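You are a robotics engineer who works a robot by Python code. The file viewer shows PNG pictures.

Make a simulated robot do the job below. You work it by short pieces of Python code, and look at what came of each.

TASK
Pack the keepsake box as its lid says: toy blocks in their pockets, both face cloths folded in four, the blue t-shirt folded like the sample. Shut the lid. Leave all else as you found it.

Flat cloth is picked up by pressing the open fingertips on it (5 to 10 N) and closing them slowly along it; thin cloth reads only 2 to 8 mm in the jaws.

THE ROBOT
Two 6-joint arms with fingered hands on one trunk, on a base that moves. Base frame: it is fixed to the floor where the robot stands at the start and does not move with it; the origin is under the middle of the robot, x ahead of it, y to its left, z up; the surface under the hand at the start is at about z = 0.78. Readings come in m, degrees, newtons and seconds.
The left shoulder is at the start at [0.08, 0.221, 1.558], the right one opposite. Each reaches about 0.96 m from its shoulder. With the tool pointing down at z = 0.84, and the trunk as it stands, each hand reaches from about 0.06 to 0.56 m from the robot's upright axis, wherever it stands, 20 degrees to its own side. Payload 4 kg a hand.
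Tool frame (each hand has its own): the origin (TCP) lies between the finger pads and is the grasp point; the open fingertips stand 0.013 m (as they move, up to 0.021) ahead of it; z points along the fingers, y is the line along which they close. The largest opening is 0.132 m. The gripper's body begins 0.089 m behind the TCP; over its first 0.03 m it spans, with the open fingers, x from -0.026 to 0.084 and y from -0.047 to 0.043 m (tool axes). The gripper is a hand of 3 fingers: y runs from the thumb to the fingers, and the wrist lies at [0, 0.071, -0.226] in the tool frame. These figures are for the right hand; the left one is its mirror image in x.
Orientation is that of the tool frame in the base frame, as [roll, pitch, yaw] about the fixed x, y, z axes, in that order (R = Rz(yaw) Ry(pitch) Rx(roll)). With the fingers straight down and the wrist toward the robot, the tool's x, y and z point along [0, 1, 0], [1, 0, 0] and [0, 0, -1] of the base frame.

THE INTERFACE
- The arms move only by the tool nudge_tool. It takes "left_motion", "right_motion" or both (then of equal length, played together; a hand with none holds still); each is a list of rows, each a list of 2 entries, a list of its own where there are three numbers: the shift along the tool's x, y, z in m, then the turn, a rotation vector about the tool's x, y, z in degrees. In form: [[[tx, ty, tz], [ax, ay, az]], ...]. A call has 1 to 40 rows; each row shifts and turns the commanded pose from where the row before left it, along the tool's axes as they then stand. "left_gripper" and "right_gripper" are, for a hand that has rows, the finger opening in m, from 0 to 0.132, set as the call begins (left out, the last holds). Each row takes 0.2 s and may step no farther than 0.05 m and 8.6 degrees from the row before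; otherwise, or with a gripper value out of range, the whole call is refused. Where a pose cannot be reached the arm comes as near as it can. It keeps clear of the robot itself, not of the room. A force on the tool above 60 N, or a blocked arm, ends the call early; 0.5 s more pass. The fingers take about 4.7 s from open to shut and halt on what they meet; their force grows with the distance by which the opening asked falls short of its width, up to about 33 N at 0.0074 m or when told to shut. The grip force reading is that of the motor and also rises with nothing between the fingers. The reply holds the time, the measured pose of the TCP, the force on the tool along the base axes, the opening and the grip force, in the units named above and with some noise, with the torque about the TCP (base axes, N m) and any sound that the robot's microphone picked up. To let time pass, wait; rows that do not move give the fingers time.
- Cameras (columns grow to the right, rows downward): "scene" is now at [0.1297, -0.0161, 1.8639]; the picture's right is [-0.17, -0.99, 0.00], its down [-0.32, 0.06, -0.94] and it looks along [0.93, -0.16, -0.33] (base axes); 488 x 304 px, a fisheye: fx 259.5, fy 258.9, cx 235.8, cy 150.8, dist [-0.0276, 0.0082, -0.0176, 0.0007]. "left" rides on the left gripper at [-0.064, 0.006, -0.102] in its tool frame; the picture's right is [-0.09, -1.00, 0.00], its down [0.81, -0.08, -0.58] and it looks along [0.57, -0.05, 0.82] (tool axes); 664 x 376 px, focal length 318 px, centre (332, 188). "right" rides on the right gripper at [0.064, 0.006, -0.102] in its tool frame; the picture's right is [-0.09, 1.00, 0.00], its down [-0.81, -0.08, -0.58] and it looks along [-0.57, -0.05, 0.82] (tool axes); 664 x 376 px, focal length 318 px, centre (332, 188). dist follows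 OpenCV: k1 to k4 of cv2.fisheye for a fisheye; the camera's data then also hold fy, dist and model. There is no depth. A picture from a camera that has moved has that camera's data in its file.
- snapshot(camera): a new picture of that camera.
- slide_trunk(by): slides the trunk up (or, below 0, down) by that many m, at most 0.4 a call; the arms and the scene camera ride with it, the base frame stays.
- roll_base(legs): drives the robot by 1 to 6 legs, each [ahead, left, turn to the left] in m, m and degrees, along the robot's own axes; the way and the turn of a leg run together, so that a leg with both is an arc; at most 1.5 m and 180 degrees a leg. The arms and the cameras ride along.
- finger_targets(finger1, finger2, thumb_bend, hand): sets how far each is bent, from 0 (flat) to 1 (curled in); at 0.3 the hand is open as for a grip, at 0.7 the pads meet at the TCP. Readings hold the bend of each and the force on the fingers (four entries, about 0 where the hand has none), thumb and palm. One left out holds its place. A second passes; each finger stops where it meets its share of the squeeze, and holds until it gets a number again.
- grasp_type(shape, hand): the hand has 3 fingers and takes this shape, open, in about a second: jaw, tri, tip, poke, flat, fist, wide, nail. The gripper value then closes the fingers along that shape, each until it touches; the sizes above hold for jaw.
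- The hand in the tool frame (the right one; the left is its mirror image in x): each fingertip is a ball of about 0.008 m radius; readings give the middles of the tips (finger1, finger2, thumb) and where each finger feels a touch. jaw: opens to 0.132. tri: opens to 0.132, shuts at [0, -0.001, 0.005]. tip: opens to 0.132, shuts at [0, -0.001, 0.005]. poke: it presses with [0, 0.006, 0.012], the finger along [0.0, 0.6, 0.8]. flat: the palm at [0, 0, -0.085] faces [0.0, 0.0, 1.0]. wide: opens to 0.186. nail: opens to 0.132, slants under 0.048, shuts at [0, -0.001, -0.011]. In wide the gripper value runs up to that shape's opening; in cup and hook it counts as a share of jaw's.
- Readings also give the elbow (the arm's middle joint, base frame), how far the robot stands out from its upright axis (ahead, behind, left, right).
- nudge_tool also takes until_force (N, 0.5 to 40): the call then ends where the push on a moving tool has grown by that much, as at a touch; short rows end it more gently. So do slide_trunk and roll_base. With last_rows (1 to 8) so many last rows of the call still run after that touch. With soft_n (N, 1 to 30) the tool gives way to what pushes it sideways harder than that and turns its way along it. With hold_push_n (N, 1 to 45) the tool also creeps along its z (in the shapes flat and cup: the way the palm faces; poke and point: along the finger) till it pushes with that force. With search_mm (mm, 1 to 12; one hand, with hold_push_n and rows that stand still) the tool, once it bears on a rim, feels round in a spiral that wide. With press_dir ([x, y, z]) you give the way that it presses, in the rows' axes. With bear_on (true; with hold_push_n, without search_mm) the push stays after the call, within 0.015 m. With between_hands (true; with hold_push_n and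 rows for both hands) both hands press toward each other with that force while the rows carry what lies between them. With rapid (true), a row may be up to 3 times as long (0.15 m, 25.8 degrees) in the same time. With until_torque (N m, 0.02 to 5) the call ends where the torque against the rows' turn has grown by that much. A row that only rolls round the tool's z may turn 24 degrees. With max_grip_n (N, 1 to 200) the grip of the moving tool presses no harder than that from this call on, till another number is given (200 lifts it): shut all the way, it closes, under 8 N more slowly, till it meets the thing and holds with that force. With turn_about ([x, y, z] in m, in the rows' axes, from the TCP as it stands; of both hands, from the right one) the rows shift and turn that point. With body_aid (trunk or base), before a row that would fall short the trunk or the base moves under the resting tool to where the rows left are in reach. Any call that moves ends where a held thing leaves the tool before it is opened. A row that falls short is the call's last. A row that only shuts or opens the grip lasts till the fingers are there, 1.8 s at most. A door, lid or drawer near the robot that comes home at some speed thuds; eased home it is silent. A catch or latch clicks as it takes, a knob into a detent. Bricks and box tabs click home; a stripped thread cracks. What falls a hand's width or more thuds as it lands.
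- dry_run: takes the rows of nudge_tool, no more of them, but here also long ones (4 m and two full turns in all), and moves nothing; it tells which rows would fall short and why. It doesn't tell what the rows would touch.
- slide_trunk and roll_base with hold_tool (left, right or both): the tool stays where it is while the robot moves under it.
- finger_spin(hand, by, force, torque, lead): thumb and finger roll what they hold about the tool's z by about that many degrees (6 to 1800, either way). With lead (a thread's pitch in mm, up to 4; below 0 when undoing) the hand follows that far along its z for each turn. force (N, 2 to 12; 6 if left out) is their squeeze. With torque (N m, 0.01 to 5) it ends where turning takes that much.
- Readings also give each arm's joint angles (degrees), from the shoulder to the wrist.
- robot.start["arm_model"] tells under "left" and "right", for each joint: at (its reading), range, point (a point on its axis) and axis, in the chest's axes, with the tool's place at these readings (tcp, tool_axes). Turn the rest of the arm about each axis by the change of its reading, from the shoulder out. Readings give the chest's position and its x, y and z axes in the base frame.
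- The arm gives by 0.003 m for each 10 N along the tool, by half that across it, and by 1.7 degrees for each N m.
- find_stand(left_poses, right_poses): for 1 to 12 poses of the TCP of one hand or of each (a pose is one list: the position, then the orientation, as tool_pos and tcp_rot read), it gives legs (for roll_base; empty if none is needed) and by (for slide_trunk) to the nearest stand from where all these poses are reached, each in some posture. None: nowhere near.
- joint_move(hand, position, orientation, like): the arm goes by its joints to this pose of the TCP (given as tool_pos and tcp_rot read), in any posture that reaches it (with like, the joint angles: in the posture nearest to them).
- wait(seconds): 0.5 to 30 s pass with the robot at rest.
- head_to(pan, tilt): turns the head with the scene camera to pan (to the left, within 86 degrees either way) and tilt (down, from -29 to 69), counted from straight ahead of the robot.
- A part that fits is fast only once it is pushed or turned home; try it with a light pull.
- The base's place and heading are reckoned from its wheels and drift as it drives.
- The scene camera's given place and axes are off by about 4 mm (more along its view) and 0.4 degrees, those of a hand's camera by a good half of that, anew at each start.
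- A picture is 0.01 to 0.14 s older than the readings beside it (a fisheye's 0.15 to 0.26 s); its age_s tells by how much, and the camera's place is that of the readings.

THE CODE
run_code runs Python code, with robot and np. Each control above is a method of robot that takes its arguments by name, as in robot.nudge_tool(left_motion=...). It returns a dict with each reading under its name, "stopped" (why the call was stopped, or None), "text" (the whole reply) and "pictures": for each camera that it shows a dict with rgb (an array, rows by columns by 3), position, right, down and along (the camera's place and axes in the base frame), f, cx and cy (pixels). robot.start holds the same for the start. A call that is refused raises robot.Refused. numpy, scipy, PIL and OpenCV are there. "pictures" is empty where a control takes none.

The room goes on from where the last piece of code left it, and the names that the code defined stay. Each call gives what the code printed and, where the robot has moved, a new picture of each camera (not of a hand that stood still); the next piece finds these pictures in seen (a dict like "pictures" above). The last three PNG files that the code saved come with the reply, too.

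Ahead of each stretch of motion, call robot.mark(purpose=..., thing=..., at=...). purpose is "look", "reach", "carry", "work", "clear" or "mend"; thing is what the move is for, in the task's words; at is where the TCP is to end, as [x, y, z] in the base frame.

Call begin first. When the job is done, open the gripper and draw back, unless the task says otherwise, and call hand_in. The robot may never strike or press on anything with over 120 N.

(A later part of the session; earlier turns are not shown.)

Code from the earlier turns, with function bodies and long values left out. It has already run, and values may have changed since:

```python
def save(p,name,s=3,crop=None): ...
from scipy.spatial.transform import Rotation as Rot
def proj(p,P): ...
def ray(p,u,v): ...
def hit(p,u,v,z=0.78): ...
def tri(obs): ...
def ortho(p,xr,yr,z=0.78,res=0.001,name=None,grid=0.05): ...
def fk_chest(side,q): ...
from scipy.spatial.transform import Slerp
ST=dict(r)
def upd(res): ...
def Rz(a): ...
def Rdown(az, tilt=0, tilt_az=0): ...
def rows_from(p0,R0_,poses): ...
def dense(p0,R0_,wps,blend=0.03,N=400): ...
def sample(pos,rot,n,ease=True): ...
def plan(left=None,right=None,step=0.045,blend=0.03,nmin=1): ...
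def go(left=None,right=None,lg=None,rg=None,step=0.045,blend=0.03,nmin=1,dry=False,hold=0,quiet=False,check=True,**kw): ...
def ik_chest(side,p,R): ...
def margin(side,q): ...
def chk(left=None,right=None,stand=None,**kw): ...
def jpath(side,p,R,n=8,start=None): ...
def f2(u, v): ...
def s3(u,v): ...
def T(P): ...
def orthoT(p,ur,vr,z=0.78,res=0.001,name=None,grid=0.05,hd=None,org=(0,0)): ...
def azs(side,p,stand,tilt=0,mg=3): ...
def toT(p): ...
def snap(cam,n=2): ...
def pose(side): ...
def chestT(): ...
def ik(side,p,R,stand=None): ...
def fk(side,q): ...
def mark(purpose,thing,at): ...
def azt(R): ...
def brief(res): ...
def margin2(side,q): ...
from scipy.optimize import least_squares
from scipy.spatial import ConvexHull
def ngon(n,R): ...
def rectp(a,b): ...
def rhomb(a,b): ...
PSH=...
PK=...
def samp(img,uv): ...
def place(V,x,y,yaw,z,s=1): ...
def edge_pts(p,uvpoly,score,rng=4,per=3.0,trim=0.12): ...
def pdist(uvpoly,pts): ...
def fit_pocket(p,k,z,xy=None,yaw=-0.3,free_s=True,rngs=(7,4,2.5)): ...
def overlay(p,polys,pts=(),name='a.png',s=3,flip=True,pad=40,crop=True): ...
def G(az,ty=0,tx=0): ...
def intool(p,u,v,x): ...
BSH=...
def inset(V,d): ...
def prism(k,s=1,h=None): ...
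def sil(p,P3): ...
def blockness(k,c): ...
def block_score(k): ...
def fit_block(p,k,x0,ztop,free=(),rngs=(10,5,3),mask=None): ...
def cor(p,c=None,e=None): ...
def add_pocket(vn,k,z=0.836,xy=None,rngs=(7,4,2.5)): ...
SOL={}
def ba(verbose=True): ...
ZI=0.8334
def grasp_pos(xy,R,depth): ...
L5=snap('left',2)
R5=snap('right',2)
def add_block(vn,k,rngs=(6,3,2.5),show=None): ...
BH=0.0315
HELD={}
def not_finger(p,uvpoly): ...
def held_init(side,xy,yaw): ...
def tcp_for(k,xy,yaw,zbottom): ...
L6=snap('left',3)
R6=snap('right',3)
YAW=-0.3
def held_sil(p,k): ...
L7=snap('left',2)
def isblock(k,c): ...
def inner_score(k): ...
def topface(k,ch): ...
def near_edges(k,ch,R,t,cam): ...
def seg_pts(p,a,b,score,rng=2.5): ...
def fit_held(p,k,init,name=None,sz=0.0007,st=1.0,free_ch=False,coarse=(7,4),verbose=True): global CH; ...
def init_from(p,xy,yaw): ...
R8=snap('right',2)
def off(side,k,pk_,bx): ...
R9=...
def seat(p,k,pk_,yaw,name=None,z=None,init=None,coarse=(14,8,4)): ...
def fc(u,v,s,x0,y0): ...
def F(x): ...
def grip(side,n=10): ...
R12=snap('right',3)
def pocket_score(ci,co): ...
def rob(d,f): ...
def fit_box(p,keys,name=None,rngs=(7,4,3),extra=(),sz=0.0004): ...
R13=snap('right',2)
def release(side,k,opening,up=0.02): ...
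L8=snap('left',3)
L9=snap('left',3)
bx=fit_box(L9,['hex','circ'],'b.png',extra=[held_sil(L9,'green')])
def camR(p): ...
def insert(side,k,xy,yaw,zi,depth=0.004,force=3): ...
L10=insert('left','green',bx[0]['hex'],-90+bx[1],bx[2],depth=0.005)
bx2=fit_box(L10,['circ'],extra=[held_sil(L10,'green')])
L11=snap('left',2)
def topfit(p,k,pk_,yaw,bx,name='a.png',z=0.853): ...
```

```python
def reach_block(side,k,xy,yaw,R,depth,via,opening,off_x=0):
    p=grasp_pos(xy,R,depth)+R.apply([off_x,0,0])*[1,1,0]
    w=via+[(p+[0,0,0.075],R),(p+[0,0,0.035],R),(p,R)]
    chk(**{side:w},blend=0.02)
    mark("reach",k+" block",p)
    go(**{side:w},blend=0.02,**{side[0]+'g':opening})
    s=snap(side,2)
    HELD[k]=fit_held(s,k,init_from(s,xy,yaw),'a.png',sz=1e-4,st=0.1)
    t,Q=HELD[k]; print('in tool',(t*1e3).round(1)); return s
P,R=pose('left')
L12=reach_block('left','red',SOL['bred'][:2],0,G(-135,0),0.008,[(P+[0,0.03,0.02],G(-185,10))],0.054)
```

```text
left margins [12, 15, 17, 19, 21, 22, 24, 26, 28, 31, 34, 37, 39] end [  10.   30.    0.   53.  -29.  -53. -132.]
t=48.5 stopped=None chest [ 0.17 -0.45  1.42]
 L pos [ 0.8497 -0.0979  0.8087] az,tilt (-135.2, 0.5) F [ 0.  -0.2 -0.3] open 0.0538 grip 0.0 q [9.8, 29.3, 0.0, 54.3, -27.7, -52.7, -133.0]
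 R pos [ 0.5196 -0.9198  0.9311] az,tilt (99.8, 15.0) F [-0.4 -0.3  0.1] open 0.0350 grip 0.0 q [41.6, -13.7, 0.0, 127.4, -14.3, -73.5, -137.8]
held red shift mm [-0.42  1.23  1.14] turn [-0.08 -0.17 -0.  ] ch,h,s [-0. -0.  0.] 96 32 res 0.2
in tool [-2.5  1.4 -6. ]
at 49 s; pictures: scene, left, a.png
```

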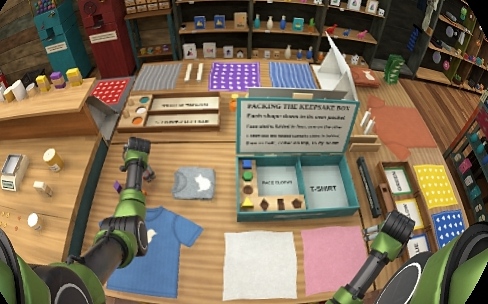

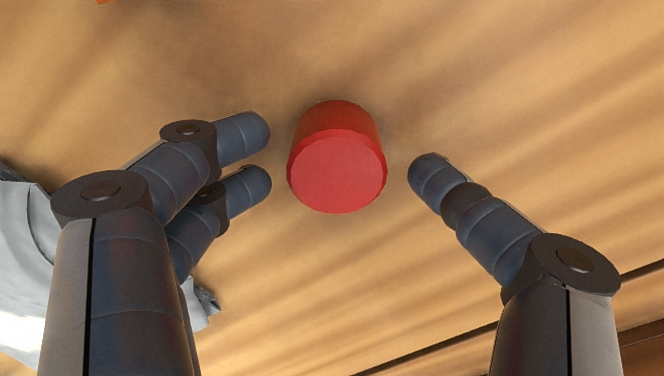

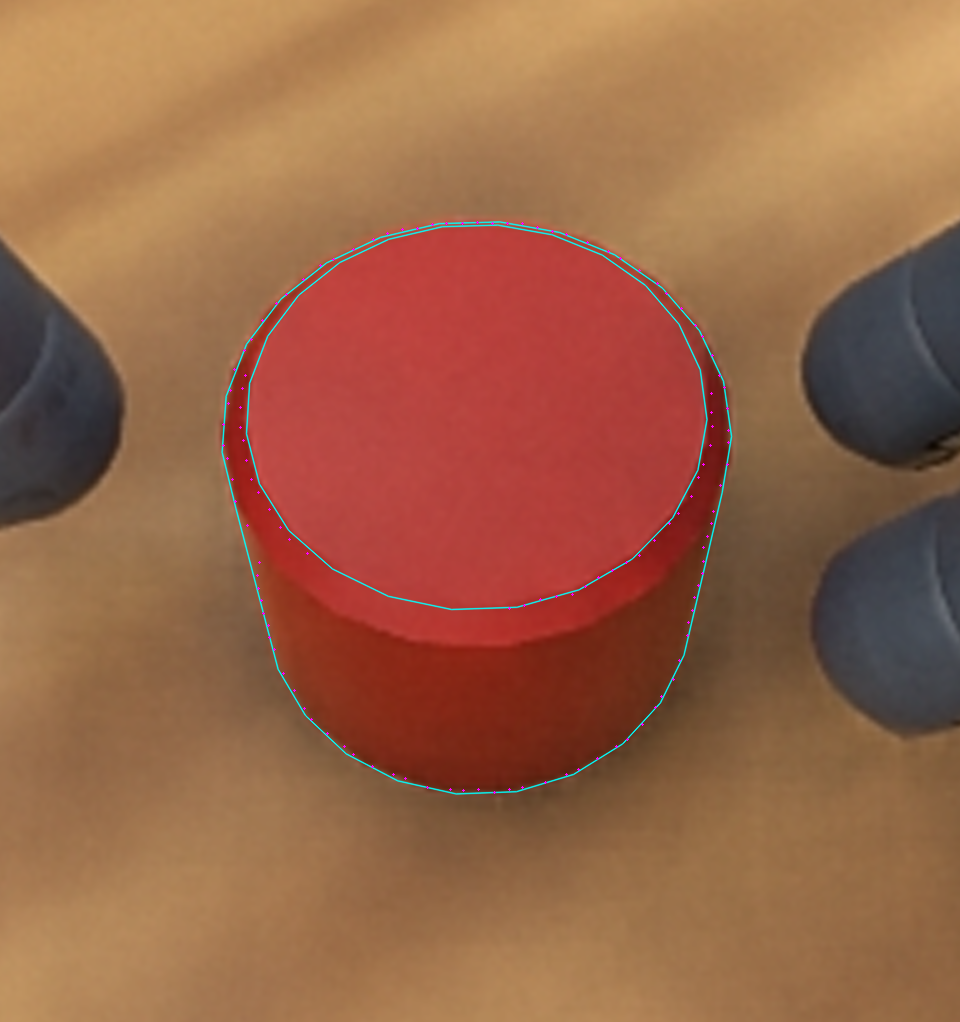

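```python
CH=0.0016
HELD['red']=fit_held(L12,'red',init_from(L12,SOL['bred'][:2],0),sz=1e-4,st=0.1)
mark("work","grip the red block",pose('left')[0])
grip('left',9)
LB=np.array([0.0003,0.003])
P,R=pose('left'); yaw_r=(R*HELD['red'][1]).as_euler('xyz',degrees=True)[2]-7
ph,Rh=tcp_for('red',np.array(PK['circ'])+LB,yaw_r,ZI+0.03); print(ph,azt(Rh))
Lw=[(P+[0,-0.005,0.05],R),([0.80,-0.30,0.905],R),(ph+[0,0.03,0.012],Rh),(ph,Rh)]
chk(Lw)
mark("carry","red round block",ph)
go(Lw,hold=1)
L13=snap('left',3)
HELD['red']=fit_held(L13,'red',HELD['red'],st=2,name='a.png')
bx=fit_box(L13,['circ','rh'],'b.png',extra=[held_sil(L13,'red')]); off('left','red','circ',bx)
```

```text
held red shift mm [0.11 0.86 0.28] turn [-0.01  0.03  0.  ] ch,h,s [-0.  0.  0.] 93 32 res 0.16
t=50.3 stopped=None chest [ 0.17 -0.45  1.42]
 L pos [ 0.8496 -0.0987  0.8087] az,tilt (-135.2, 0.5) F [-0.1 -0.2  0.1] open 0.0314 grip 9.1 q [9.7, 29.3, 0.0, 54.4, -27.8, -52.8, -132.9]
 R pos [ 0.5197 -0.9199  0.9311] az,tilt (99.8, 15.0) F [-0.5 -0.3  0.4] open 0.0350 grip 0.2 q [41.6, -13.7, 0.0, 127.4, -14.3, -73.5, -137.8]
[4.4, 4.0, 0.0, 0.0, 8.1, 0.0] [[-0.0119, 0.024, 0.0054], [0.0112, 0.0226, 0.0043], [0.0, -0.023, 0.004]] [[-0.0089, 0.019, 0.0048], [0.0078, 0.019, 0.0053], [-0.0001, -0.0171, 0.004]]
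[ 0.75945579 -0.51446861  0.88982159] (-142.2, 0.5)
left margins [37, 36, 38, 41, 38, 34, 32, 31, 29, 29, 29, 30] end [ -35.   29.    0.   68.  -38.  -85. -107.]
t=53.3 stopped=None chest [ 0.17  -0.452  1.42 ]
 L pos [ 0.7592 -0.5157  0.8875] az,tilt (-141.8, 0.2) F [0.3 0.1 0.2] open 0.0314 grip 8.5 q [-35.0, 28.5, 0.0, 68.8, -38.2, -85.3, -106.7]
 R pos [ 0.5196 -0.9207  0.9307] az,tilt (99.8, 15.1) F [-0.3 -0.3  0.4] open 0.0350 grip 0.2 q [41.5, -13.7, 0.0, 127.4, -14.3, -73.5, -137.7]
held red shift mm [-1.22 -0.19  0.43] turn [ 1.72 -0.33  0.  ] ch,h,s [-0. -0.  0.] 74 43 res 0.17
box shift mm [-0.6   1.49  0.34] yaw 0.15 {'circ': 40, 'rh': 83} res 0.2
offset mm [-0.4   1.02 27.79] block rot [ 2.   0.  -6.6]
at 53 s; pictures: scene, left, a.png, b.png
```

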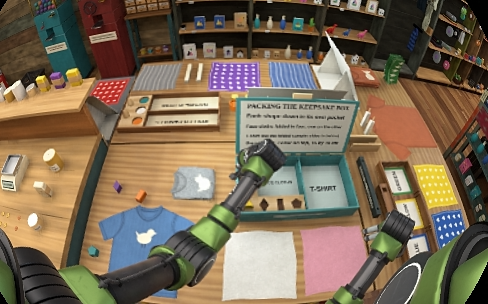

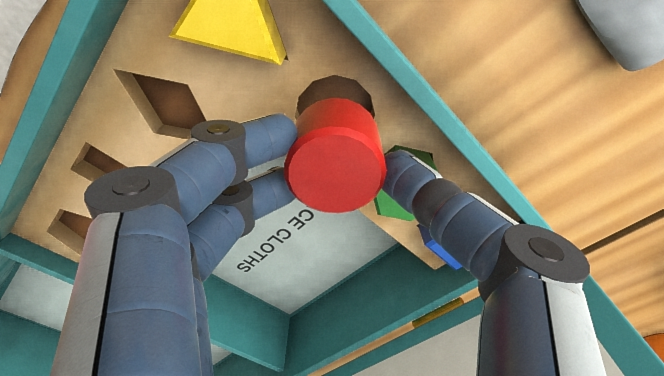

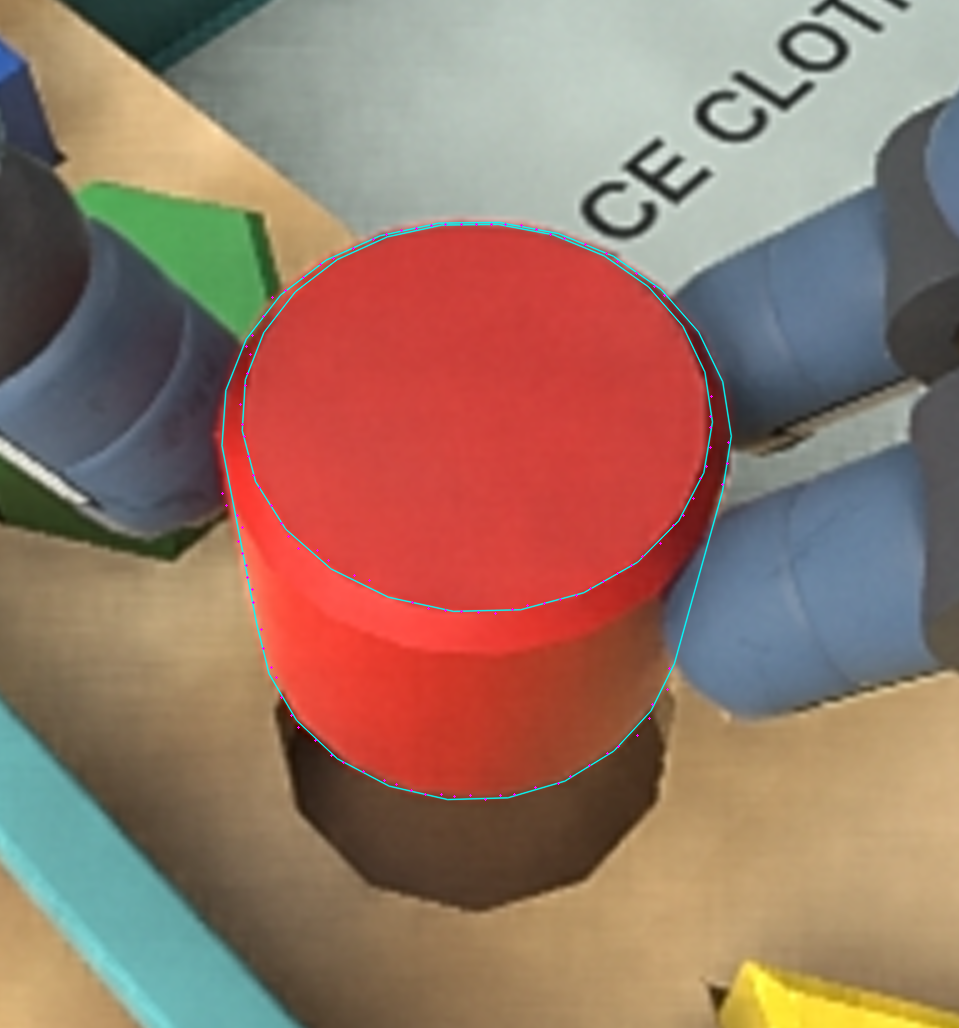

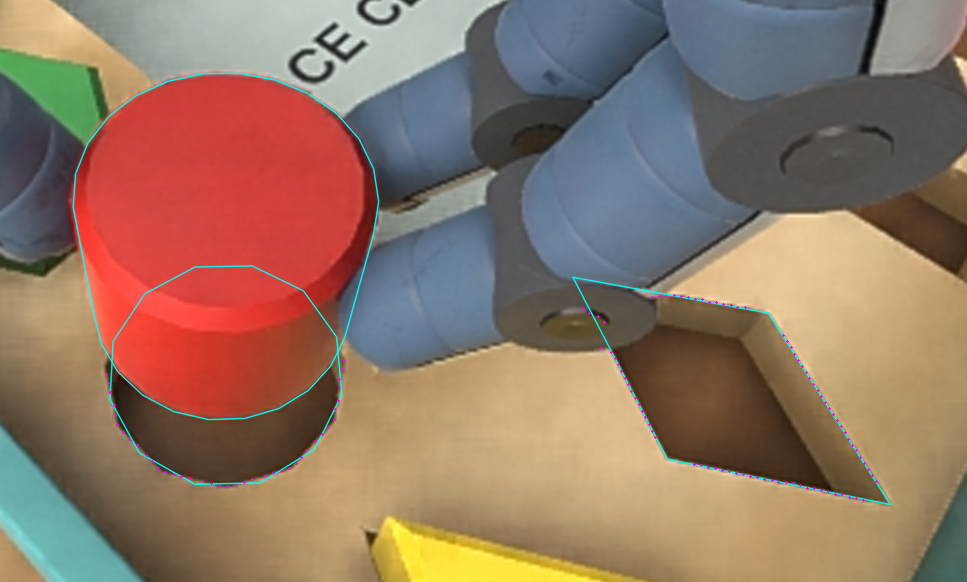

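```python
L14=insert('left','red',bx[0]['circ'],-6.6,bx[2],depth=0.004)
d=off('left','red','circ',bx)
if np.hypot(*d[:2])<0.0015 and d[2]<0.001:
    release('left','red',0.039)
    L15=snap('left',2); topfit(L15,'red','circ',0,bx,'b.png')
```

```text
t=55.5 stopped=None chest [ 0.17  -0.452  1.42 ]
 L pos [ 0.7598 -0.5163  0.856 ] az,tilt (-142.1, 2.1) F [ 0.8 -0.3 -0.6] open 0.0312 grip 9.6 q [-34.3, 28.0, 0.0, 64.6, -37.0, -80.3, -103.8]
 R pos [ 0.5196 -0.9208  0.9306] az,tilt (99.8, 15.1) F [-0.3 -0.5  0.3] open 0.0350 grip 0.0 q [41.5, -13.7, 0.0, 127.4, -14.3, -73.5, -137.7]
held red shift mm [-0.18  0.45  0.97] turn [2.34 0.19 0.  ] ch,h,s [0. 0. 0.] 70 33 res 0.2
[0.6, 0.61, 0.61] [4.9, 4.0, 0.0, 0.0, 8.5, 0.0]
offset mm [-0.15  1.43 -2.74] block rot [ 2.5  0.4 -6.9]
t=56.7 stopped=None chest [ 0.17  -0.452  1.42 ]
 L pos [ 0.7596 -0.516   0.8756] az,tilt (-142.1, 2.1) F [-0.1 -0.1 -0.6] open 0.0382 grip 0.2 q [-34.3, 27.8, 0.0, 68.1, -36.6, -83.0, -105.9]
 R pos [ 0.5196 -0.9208  0.9306] az,tilt (99.8, 15.1) F [-0.5 -0.6  0.4] open 0.0350 grip 0.0 q [41.5, -13.6, 0.0, 127.4, -14.3, -73.5, -137.7]
at 57 s; pictures: scene, left, a.png, b.png
```

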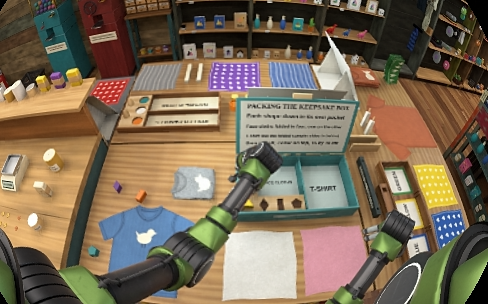

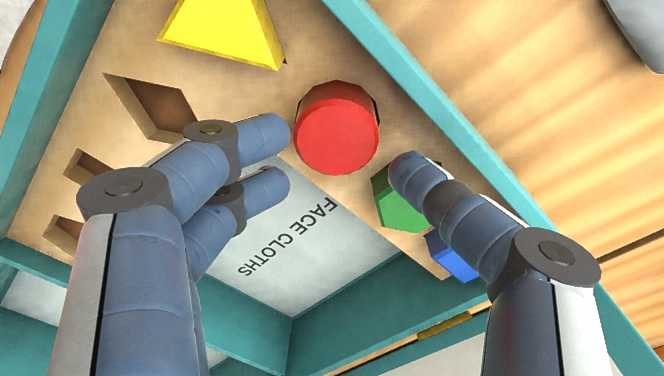

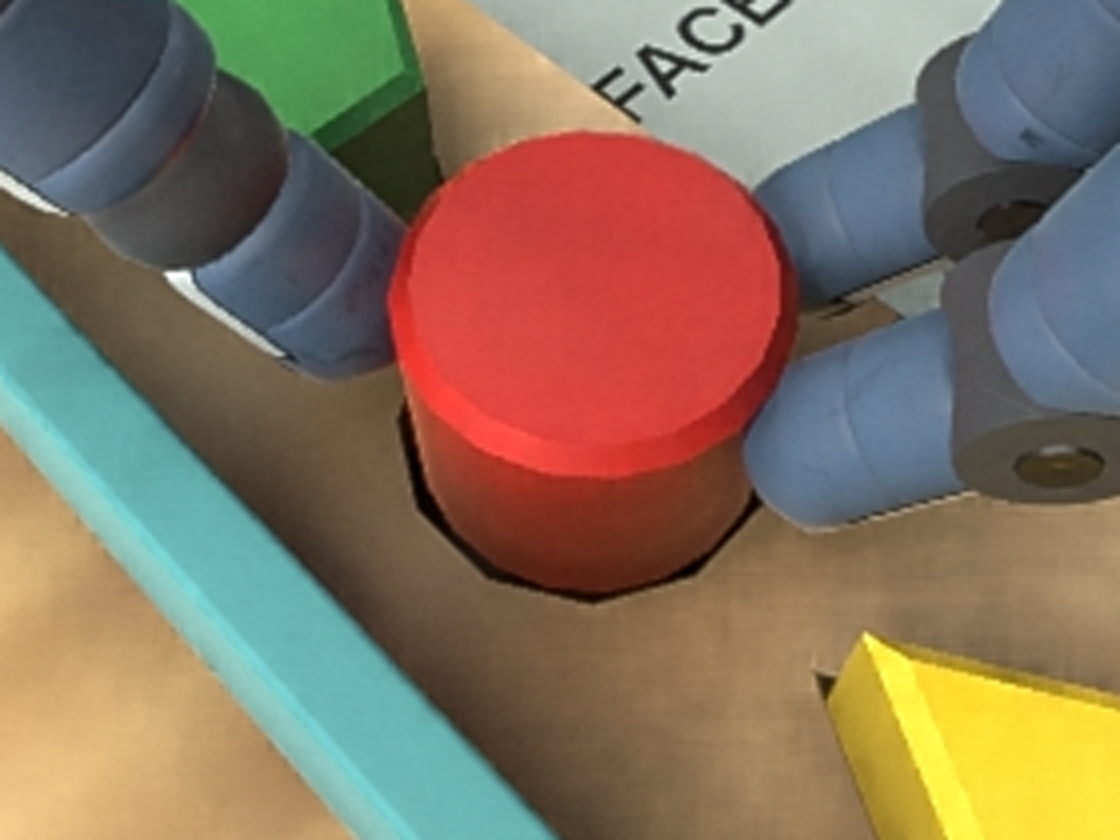

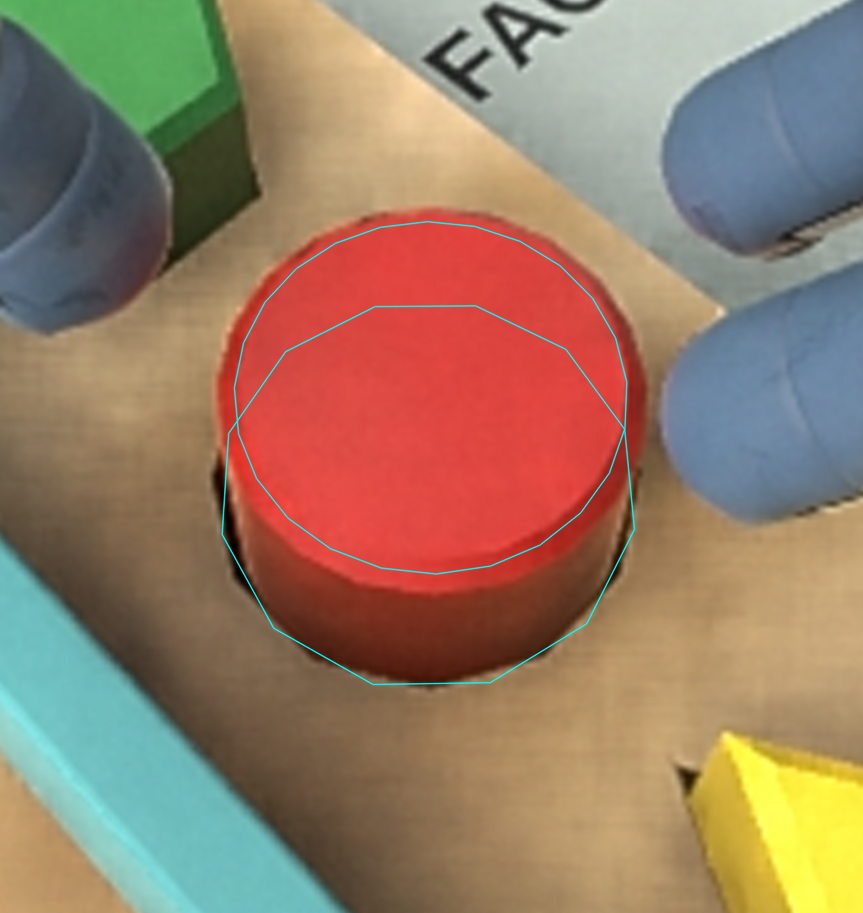

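```python
CH=0.002
BSH['orange']=rectp(0.0458,0.022); BSH['purple']=rhomb(0.0539,0.0334); BSH['teal']=ngon(5,0.02127)
P,R=pose('left')
L16=reach_block('left','orange',SOL['borange'][:2],-23.4,G(-113.4,20),0.0102,[(P+[0,0.03,0.02],G(-140,3))],0.042)
fit_held(L16,'orange',init_from(L16,SOL['borange'][:2],-23.4),sz=1e-4,st=0.1,free_ch=True);
```

```text
left margins [30, 30, 31, 32, 34, 36, 39, 42, 45, 47, 51, 57, 59] end [  16.    5.    0.   87.  -25.  -54. -113.]
t=60.0 stopped=None chest [ 0.169 -0.45   1.42 ]
 L pos [ 0.7449 -0.093   0.8069] az,tilt (-113.6, 20.2) F [ 0.3 -0.3  0.8] open 0.0416 grip 0.0 q [15.9, 4.0, 0.0, 87.5, -24.5, -54.0, -113.4]
 R pos [ 0.5196 -0.9199  0.9312] az,tilt (99.8, 15.1) F [-0.4 -0.5  0.4] open 0.0350 grip 0.0 q [41.5, -13.6, 0.0, 127.3, -14.3, -73.5, -137.7]
held orange shift mm [-1.54  1.09  0.09] turn [-0.02 -0.    0.41] ch,h,s [-0.  0.  0.] 119 27 res 0.2
in tool [ 2.   0.1 -6.4]
held orange shift mm [-1.89  1.12 -0.  ] turn [-0.03 -0.15  0.28] ch,h,s [-0.36 -0.42 -0.52] 119 29 res 0.16
at 60 s; pictures: scene, left, a.png
```

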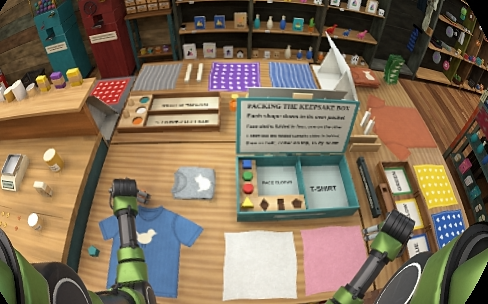

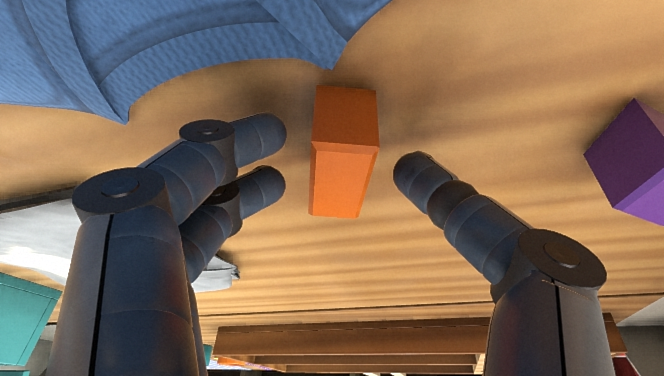

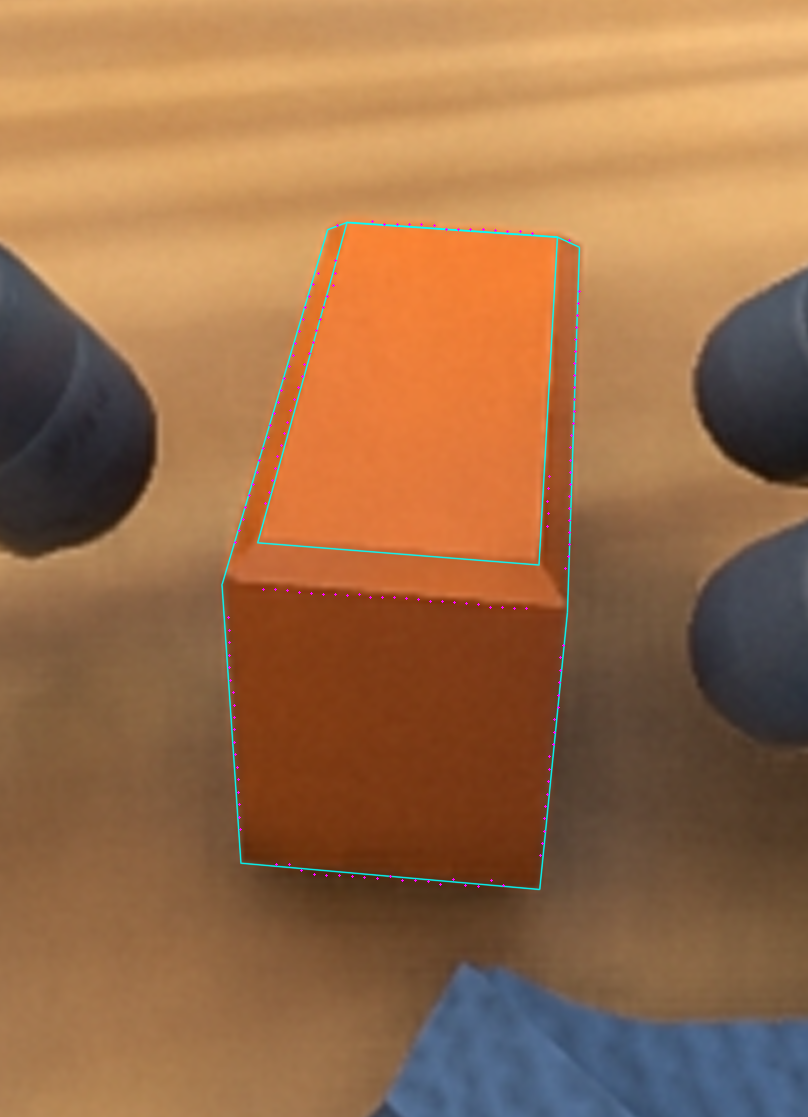

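```python
mark("work","grip the orange block",pose('left')[0])
grip('left',9)
P,R=pose('left')
ph,Rh=tcp_for('orange',np.array(PK['rect'])+[0,0.0015],YAW,ZI+0.028); print(ph,azt(Rh))
Lw=[(P+[0,-0.005,0.05],R),([0.72,-0.32,0.905],G(-112,20)),([0.695,-0.56,0.902],G(-100,20)),(ph,Rh)]
chk(Lw); go(Lw,dry=True);
```

```text
t=61.7 stopped=None chest [ 0.169 -0.45   1.42 ]
 L pos [ 0.7451 -0.093   0.8069] az,tilt (-113.6, 20.2) F [ 0.6 -0.8  0.5] open 0.0184 grip 8.7 q [15.9, 4.1, 0.0, 87.5, -24.5, -54.0, -113.3]
 R pos [ 0.5196 -0.9199  0.9311] az,tilt (99.8, 15.0) F [-0.3 -0.4  0.5] open 0.0350 grip 0.0 q [41.5, -13.6, 0.0, 127.3, -14.3, -73.5, -137.7]
[4.5, 4.8, 0.0, 0.1, 9.2, 0.1] [[-0.0119, 0.0171, 0.0045], [0.0126, 0.0159, 0.0048], [-0.0003, -0.0176, 0.004]] [[-0.0117, 0.0103, 0.0046], [0.0113, 0.0116, 0.0044], [0.0003, -0.0106, 0.0042]]
[ 0.69376094 -0.63218865  0.88621002] (-90.9, 20.2)
left margins [56, 50, 47, 42, 38, 33, 28, 23, 18, 14, 11, 8, 6, 6, 6] end [ -51.   37.    0.   52.  -40. -108.  -38.]
15 rows: every row is in reach
left fingertips at the last pose, as now bent (base frame): [[0.856, -0.398, 0.877], [0.877, -0.39, 0.885], [0.856, -0.362, 0.882]]
at 62 s; pictures: scene, left
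```

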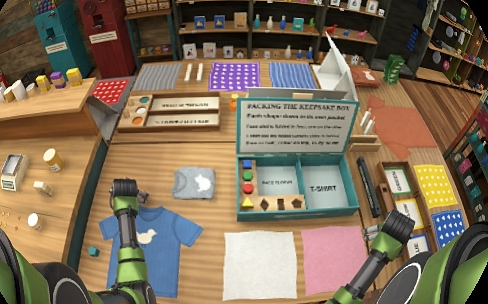

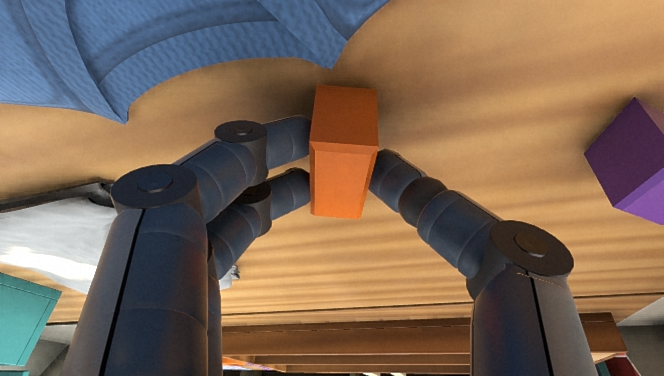

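```python
L17=snap('left',2); HELD['orange']=fit_held(L17,'orange',HELD['orange'],sz=0.0003,st=0.5,coarse=(4,))
mark("carry","orange rectangular block",ph)
go(Lw,hold=1)
L18=snap('left',3)
h2=fit_held(L18,'orange',HELD['orange'],st=1,sz=0.0004,name='a.png',coarse=(4,))
bx=fit_box(L18,['rect','rh','pent'],'b.png',extra=[held_sil(L18,'orange')]); off('left','orange','rect',bx)
```

```text
held orange shift mm [-1.71  0.53  1.73] turn [0.86 0.09 1.74] ch,h,s [-0. -0.  0.] 96 37 res 0.25
t=65.4 stopped=None chest [ 0.169 -0.452  1.42 ]
 L pos [ 0.6953 -0.6327  0.886 ] az,tilt (-90.7, 20.2) F [-0.2 -0.7  0.1] open 0.0182 grip 8.9 q [-51.3, 36.3, 0.0, 53.2, -39.9, -109.2, -37.9]
 R pos [ 0.5195 -0.9204  0.9308] az,tilt (99.8, 15.0) F [-0.4 -0.4  0.3] open 0.0350 grip 0.0 q [41.4, -13.7, 0.0, 127.4, -14.4, -73.6, -137.6]
held orange shift mm [0.95 0.03 0.1 ] turn [-0.02 -0.63 -0.34] ch,h,s [-0.  0.  0.] 98 45 res 0.35
box shift mm [-1.45 -0.05  0.29] yaw -0.12 {'rect': 34, 'rh': 80, 'pent': 91} res 0.27
offset mm [ 0.94  1.25 29.23] block rot [0.7 0.4 1.7]
at 65 s; pictures: scene, left, a.png, b.png
```

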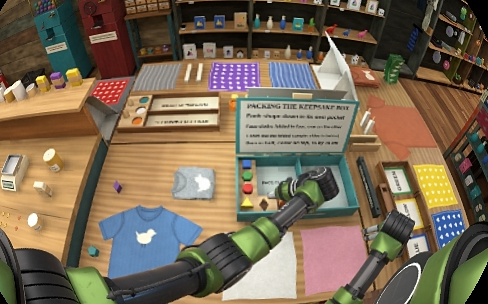

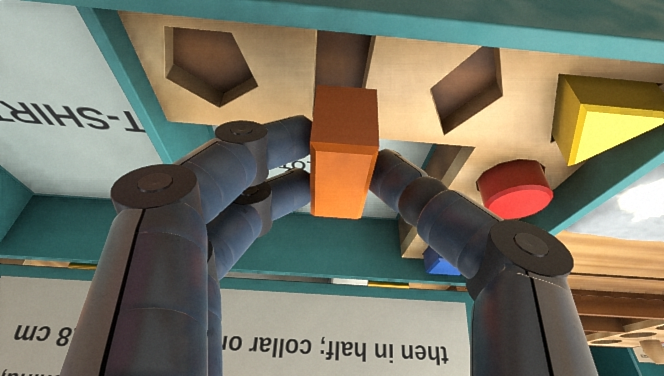

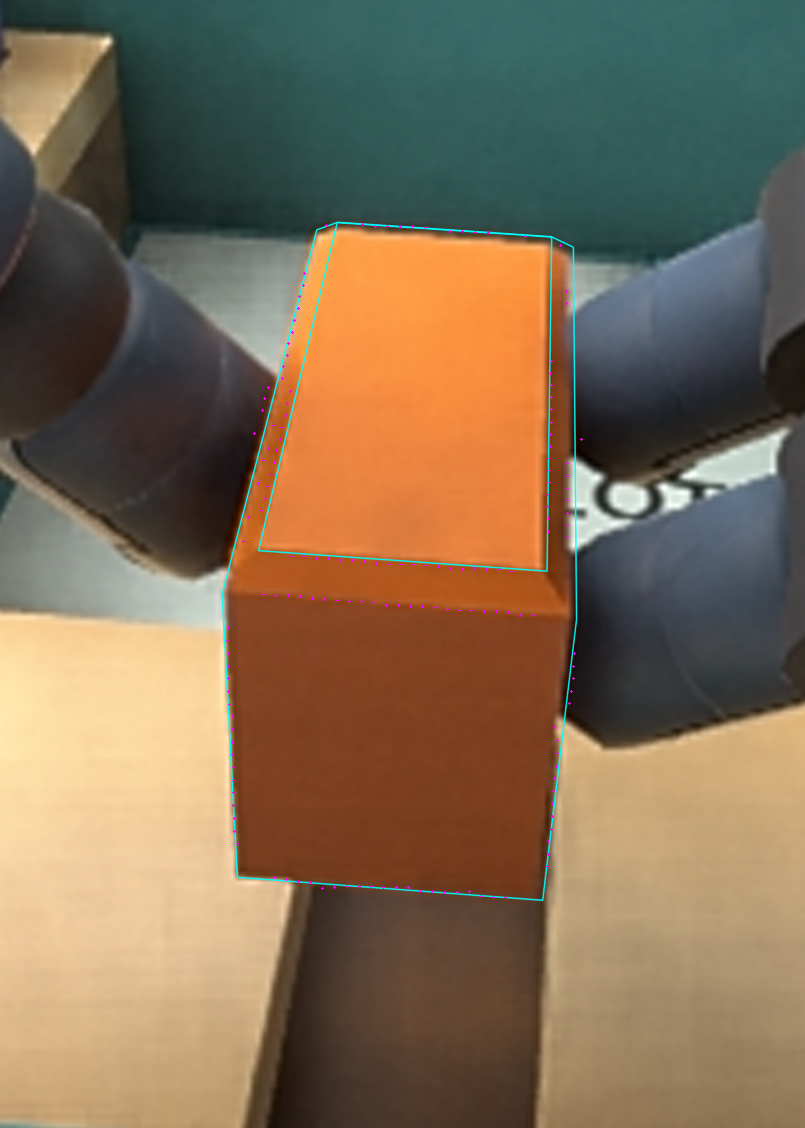

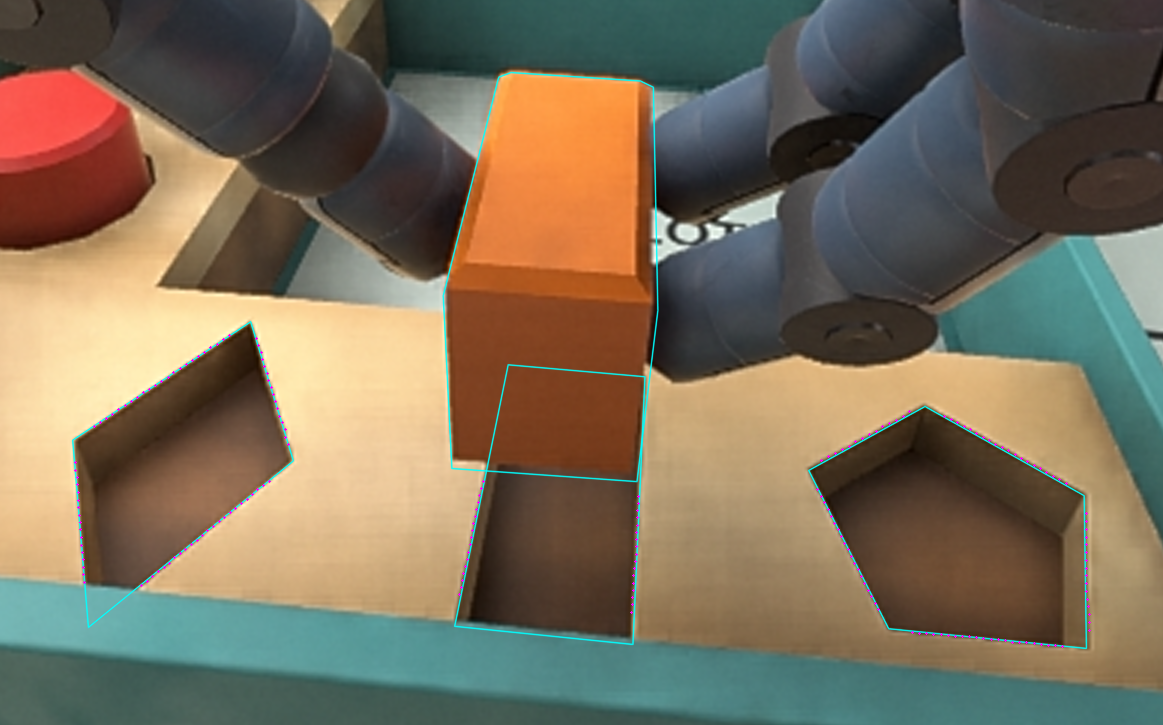

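```python
def fit_held(p,k,init,name=None,sz=0.0005,st=1.0,free_ch=False,coarse=(7,4),verbose=True):
    c=cor(p); P,R=p['tool']; p0=P+R.apply(init[0]); R0_=R*init[1]
    RR=lambda x:Rot.from_rotvec(np.radians(x[3:6]))*R0_
    W=lambda x,M:RR(x).apply(M)+p0+x[:3]
    def pr(x):
        V=BSH[k];ch=CH+x[6];h=BH+x[7];Vi=inset(V,ch)
        return np.vstack([np.c_[U,np.full(len(U),z)] for U,z in((Vi,0),(V,-ch),(V,-h+ch),(Vi,-h))])
    n=len(BSH[k])
    sg=np.array([0.005,0.005,sz,st,st,10 if k!='red' else 0.01,2e-4,2e-4,0.6]); x=np.zeros(9)
    for it,rng in enumerate(list(coarse)+[2.5,2]):
        S=sil(c,W(x,pr(x))); pts=edge_pts(c,S,block_score(k),rng); pts=pts[not_finger(c,S)(pts)]
        inner=it>=len(coarse); tp=np.zeros((0,2)); segs=[]
        if inner:
            uv=proj(c,W(x,pr(x))); tp=edge_pts(c,uv[:n],inner_score(k),rng)
            if k!='red':
                for i in near_edges(k,CH,RR(x),p0+x[:3],c['position']):
                    q=seg_pts(c,uv[n+i],uv[n+(i+1)%n],inner_score(k),rng)
                    if len(q): segs.append((i,q))
        def F(x):
            M=W(x,pr(x)); uv=proj(c,M); r_=[rob(pdist(uv[ConvexHull(uv).vertices],pts)-x[8],0.4)*0.6]
            if len(tp): r_.append(rob(pdist(uv[:n],tp),0.3))
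            for i,q in segs:
                a,b=uv[n+i],uv[n+(i+1)%n]; nn=np.array([(b-a)[1],-(b-a)[0]]); r_.append(rob((q-a)@nn/np.linalg.norm(nn),0.3))
            return np.r_[np.concatenate(r_),x/sg]
        s=least_squares(F,x,x_scale=[1e-3]*3+[1]*3+[1e-3,1e-3,1]); x=s.x
    uv=proj(c,W(x,pr(x)))
    if name: overlay(c,[sil(c,W(x,pr(x))),uv[:n]],[pts,tp]+[q for i,q in segs],name,4,pad=40)
    if verbose: print('held',k,'shift mm',(x[:3]*1e3).round(2),'turn',x[3:6].round(2),'ch,h,bias',(x[6:]*[1e3,1e3,1]).round(2),len(pts),len(tp),'res',round(float(np.median(np.abs(s.fun[:-9]))),2))
    return R.inv().apply(p0+x[:3]-P), R.inv()*RR(x)
h0=fit_held(L16,'orange',init_from(L16,SOL['borange'][:2],-23.4),sz=1e-4,st=0.1)
HELD['orange']=fit_held(L18,'orange',h0,sz=0.0003,coarse=(4,))
off('left','orange','rect',bx)
L19=insert('left','orange',bx[0]['rect'],bx[1],bx[2],depth=0.004)
d=off('left','orange','rect',bx)
if np.hypot(*d[:2])<0.0015 and d[2]<0.001:
    release('left','orange',0.027)
    L20=snap('left',2); topfit(L20,'orange','rect',0,bx,'b.png')
```

```text
held orange shift mm [-1.66  1.06  0.01] turn [-0.01 -0.02  0.32] ch,h,bias [-0.22 -0.02 -0.27] 119 28 res 0.13
held orange shift mm [0.94 0.17 0.33] turn [ 0.39 -0.19  1.39] ch,h,bias [-0.29  0.04  0.24] 98 46 res 0.23
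offset mm [ 3.91  1.35 27.75] block rot [ 0.4 -0.2  1.2]
t=68.1 stopped=None chest [ 0.169 -0.453  1.42 ]
 L pos [ 0.6917 -0.6336  0.854 ] az,tilt (-92.1, 20.0) F [-0.3 -0.6 -0.6] open 0.0182 grip 8.9 q [-51.5, 36.3, 0.0, 47.9, -38.9, -104.1, -35.2]
 R pos [ 0.5196 -0.9208  0.9306] az,tilt (99.8, 15.1) F [-0.7 -0.6  0.5] open 0.0350 grip 0.1 q [41.4, -13.7, 0.0, 127.4, -14.4, -73.6, -137.6]
held orange shift mm [-0.84  0.24  0.51] turn [0.07 0.67 0.39] ch,h,bias [-0.23  0.   -0.22] 78 47 res 0.24
[0.65, 0.65, 0.64] [4.4, 4.6, 0.0, 0.0, 8.8, 0.1]
offset mm [-0.95  0.54 -3.74] block rot [0.1 0.7 0.2]
t=70.1 stopped=None chest [ 0.169 -0.453  1.42 ]
 L pos [ 0.6914 -0.633   0.8737] az,tilt (-92.2, 20.0) F [-0.1 -0.3 -0.4] open 0.0272 grip 0.0 q [-51.4, 35.3, 0.0, 52.9, -39.6, -107.3, -37.9]
 R pos [ 0.5196 -0.9208  0.9306] az,tilt (99.8, 15.1) F [-0.7 -0.6  0.3] open 0.0350 grip 0.1 q [41.4, -13.7, 0.0, 127.4, -14.4, -73.6, -137.6]
at 70 s; pictures: scene, left, a.png, b.png
```

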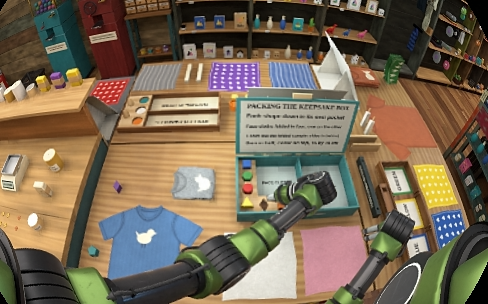

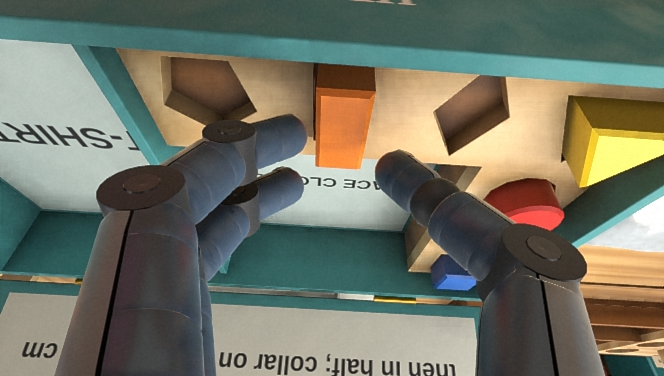

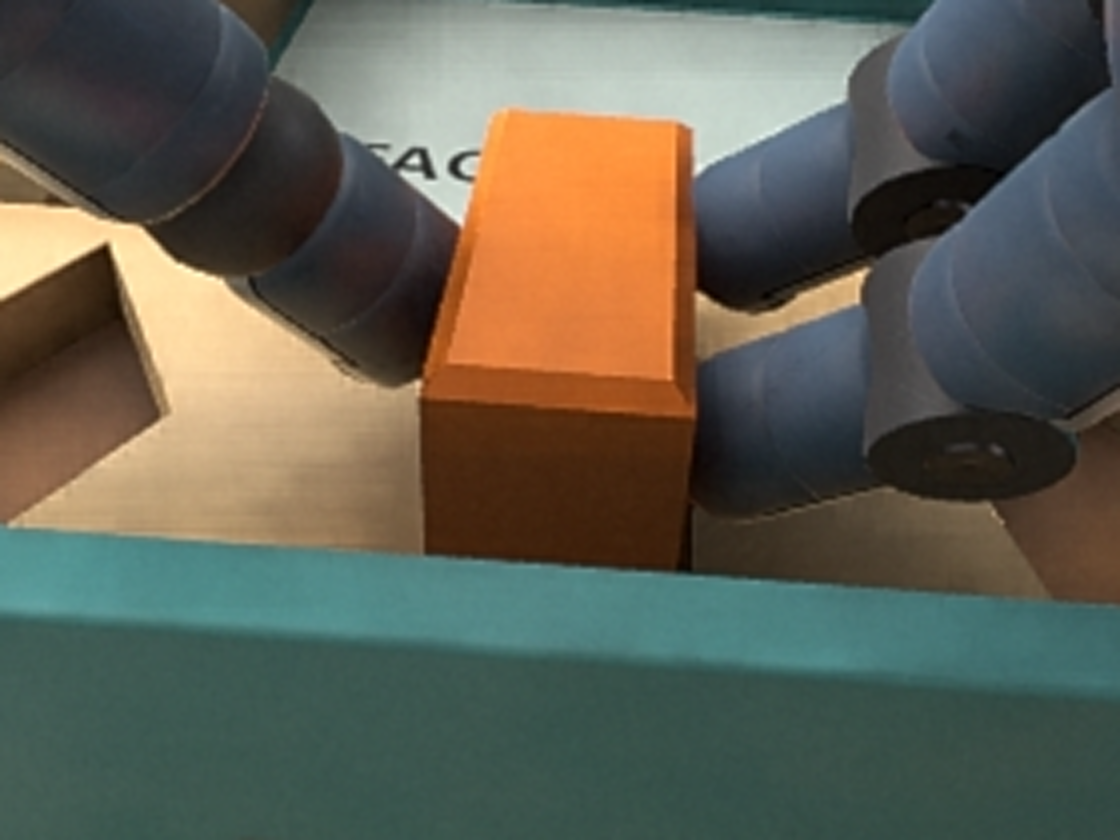

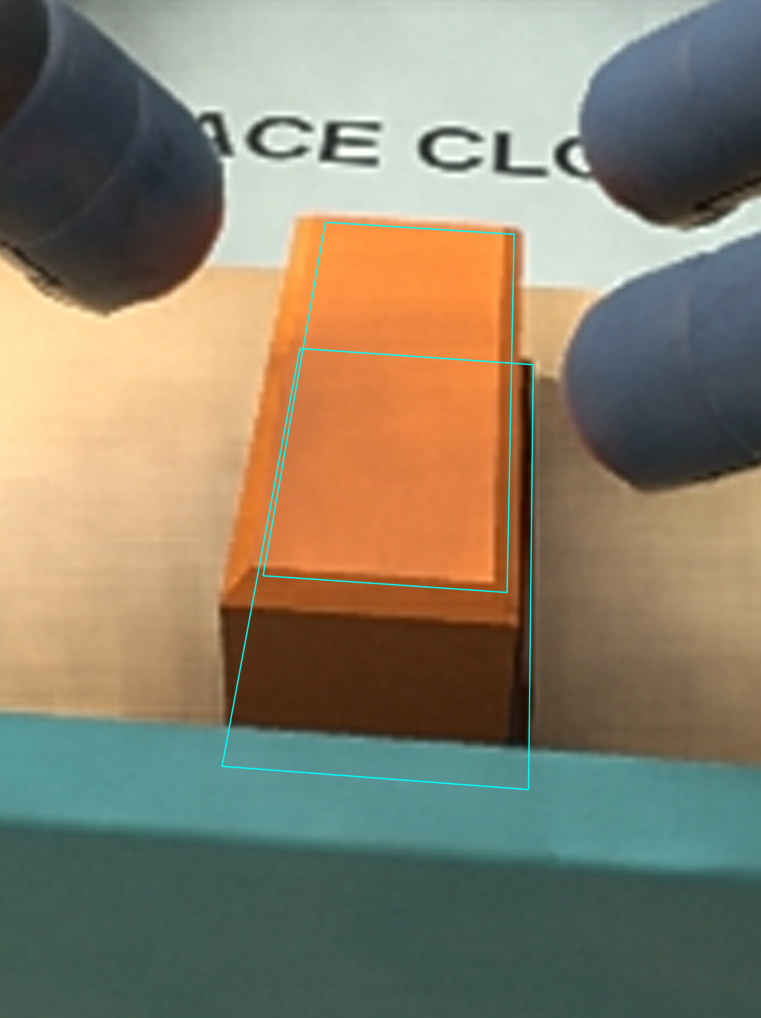

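```python
def approach(side,k,xy,yaw,R,depth,via,opening,off_x=0):
    p=grasp_pos(xy,R,depth)+R.apply([off_x,0,0])*[1,1,0]
    w=via+[(p+[0,0,0.07],R),(p+[0,0,0.03],R)]
    chk(**{side:w},blend=0.02)
    mark("reach",k+" block",p)
    go(**{side:w},blend=0.02,hold=1,**{side[0]+'g':opening})
    s=snap(side,2)
    t,Q=fit_held(s,k,init_from(s,xy,yaw),'a.png',sz=1e-4,st=0.1,coarse=(12,7,4))
    P,R_=s['tool']; return (P+R_.apply(t))[:2],(R_*Q).as_euler('xyz',degrees=True)[2]
P,R=pose('left')
xy,yaw=approach('left','purple',SOL['bpurple'][:2],16.6,G(-105.2,0),0.0075,[(P+[0,0.04,0.02],G(-97,20)),([0.74,-0.30,0.90],G(-105,12))],0.046,-0.005)
print(xy,yaw)
```

```text
left margins [7, 6, 7, 9, 11, 14, 17, 20, 23, 25, 28, 30, 33, 36, 40, 44, 46] end [  21.   27.    0.   63.  -34.  -68. -118.]
t=74.5 stopped=None chest [ 0.17 -0.45  1.42]
 L pos [0.7827 0.0238 0.8402] az,tilt (-105.3, 0.1) F [-0.1  0.   0.3] open 0.0454 grip 0.0 q [20.9, 26.7, 0.0, 63.9, -34.3, -68.7, -118.8]
 R pos [ 0.5197 -0.9196  0.9312] az,tilt (99.8, 15.0) F [-0.9 -0.9  0.1] open 0.0350 grip 0.0 q [41.5, -13.7, 0.0, 127.4, -14.3, -73.5, -137.7]
held purple shift mm [ 0.52 -0.08 -0.  ] turn [ 0.    0.01 -0.21] ch,h,bias [ 0.02  0.02 -0.14] 93 71 res 0.1
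[0.78610058 0.02209143] 16.393838780974562
at 75 s; pictures: scene, left, a.png
```

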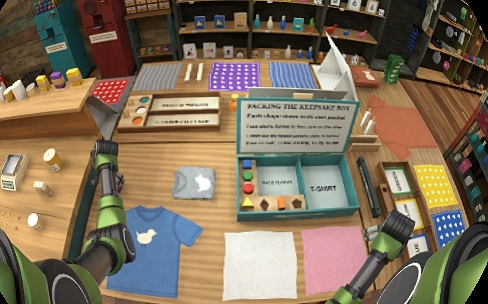

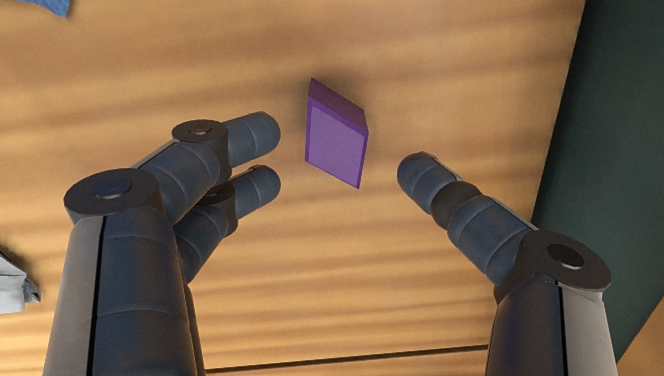

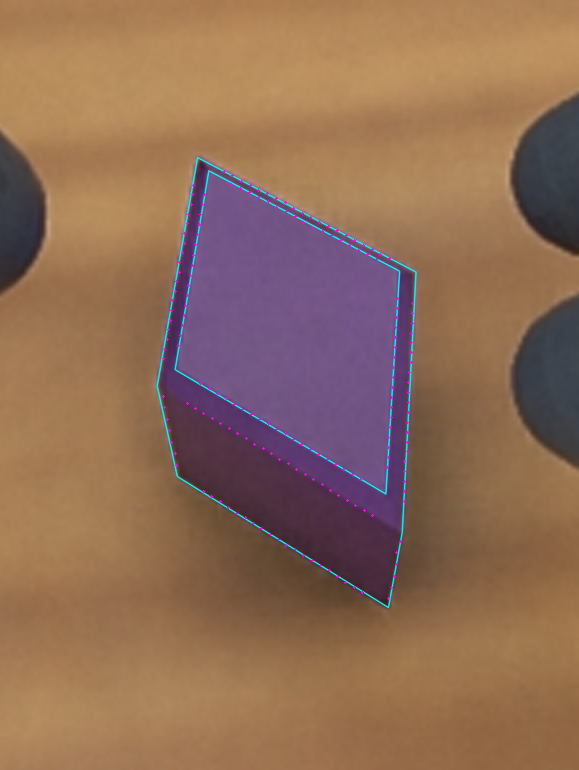

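```python
def down_grip(side,k,xy,yaw,R,depth,off_x=0,n=9):
    p=grasp_pos(xy,R,depth)+R.apply([off_x,0,0])*[1,1,0]
    go(**{side:[(p,R)]},step=0.015,quiet=True,check=False)
    s=snap(side,2); h=fit_held(s,k,init_from(s,xy,yaw),sz=1e-4,st=0.1); print('in tool',(h[0]*1e3).round(1))
    mark("work","grip the "+k+" block",p); grip(side,n)
    s=snap(side,2); HELD[k]=fit_held(s,k,h,'a.png',sz=0.0004,st=1)
    return h
h0=down_grip('left','purple',xy,yaw,G(-105.4,0),0.007,-0.005)
```

```text
held purple shift mm [-0.04  0.14 -0.02] turn [0.02 0.03 0.2 ] ch,h,bias [ 0.06  0.05 -0.26] 110 81 res 0.12
in tool [ 4.5 -1.7 -2.4]
t=77.3 stopped=None chest [ 0.17 -0.45  1.42]
 L pos [0.7815 0.0223 0.8108] az,tilt (-105.3, 0.1) F [ 0.2 -0.6  0.4] open 0.0256 grip 9.4 q [20.8, 27.2, 0.0, 58.1, -35.6, -64.4, -115.5]
 R pos [ 0.5197 -0.9196  0.9313] az,tilt (99.8, 15.0) F [-0.7 -0.9 -0.3] open 0.0350 grip 0.2 q [41.5, -13.7, 0.0, 127.4, -14.3, -73.5, -137.7]
[3.6, 4.5, 0.0, 0.0, 8.2, 0.0] [[-0.0124, 0.0199, 0.0057], [0.0122, 0.0197, 0.0042], [0.0001, -0.021, 0.0029]] [[-0.0126, 0.0135, 0.0045], [0.0112, 0.0137, 0.0043], [-0.0002, -0.0138, 0.0044]]
held purple shift mm [ 0.29 -1.3   0.13] turn [ 0.52 -0.16  1.3 ] ch,h,bias [-0.03  0.    0.13] 84 82 res 0.15
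at 77 s; pictures: scene, left, a.png
```

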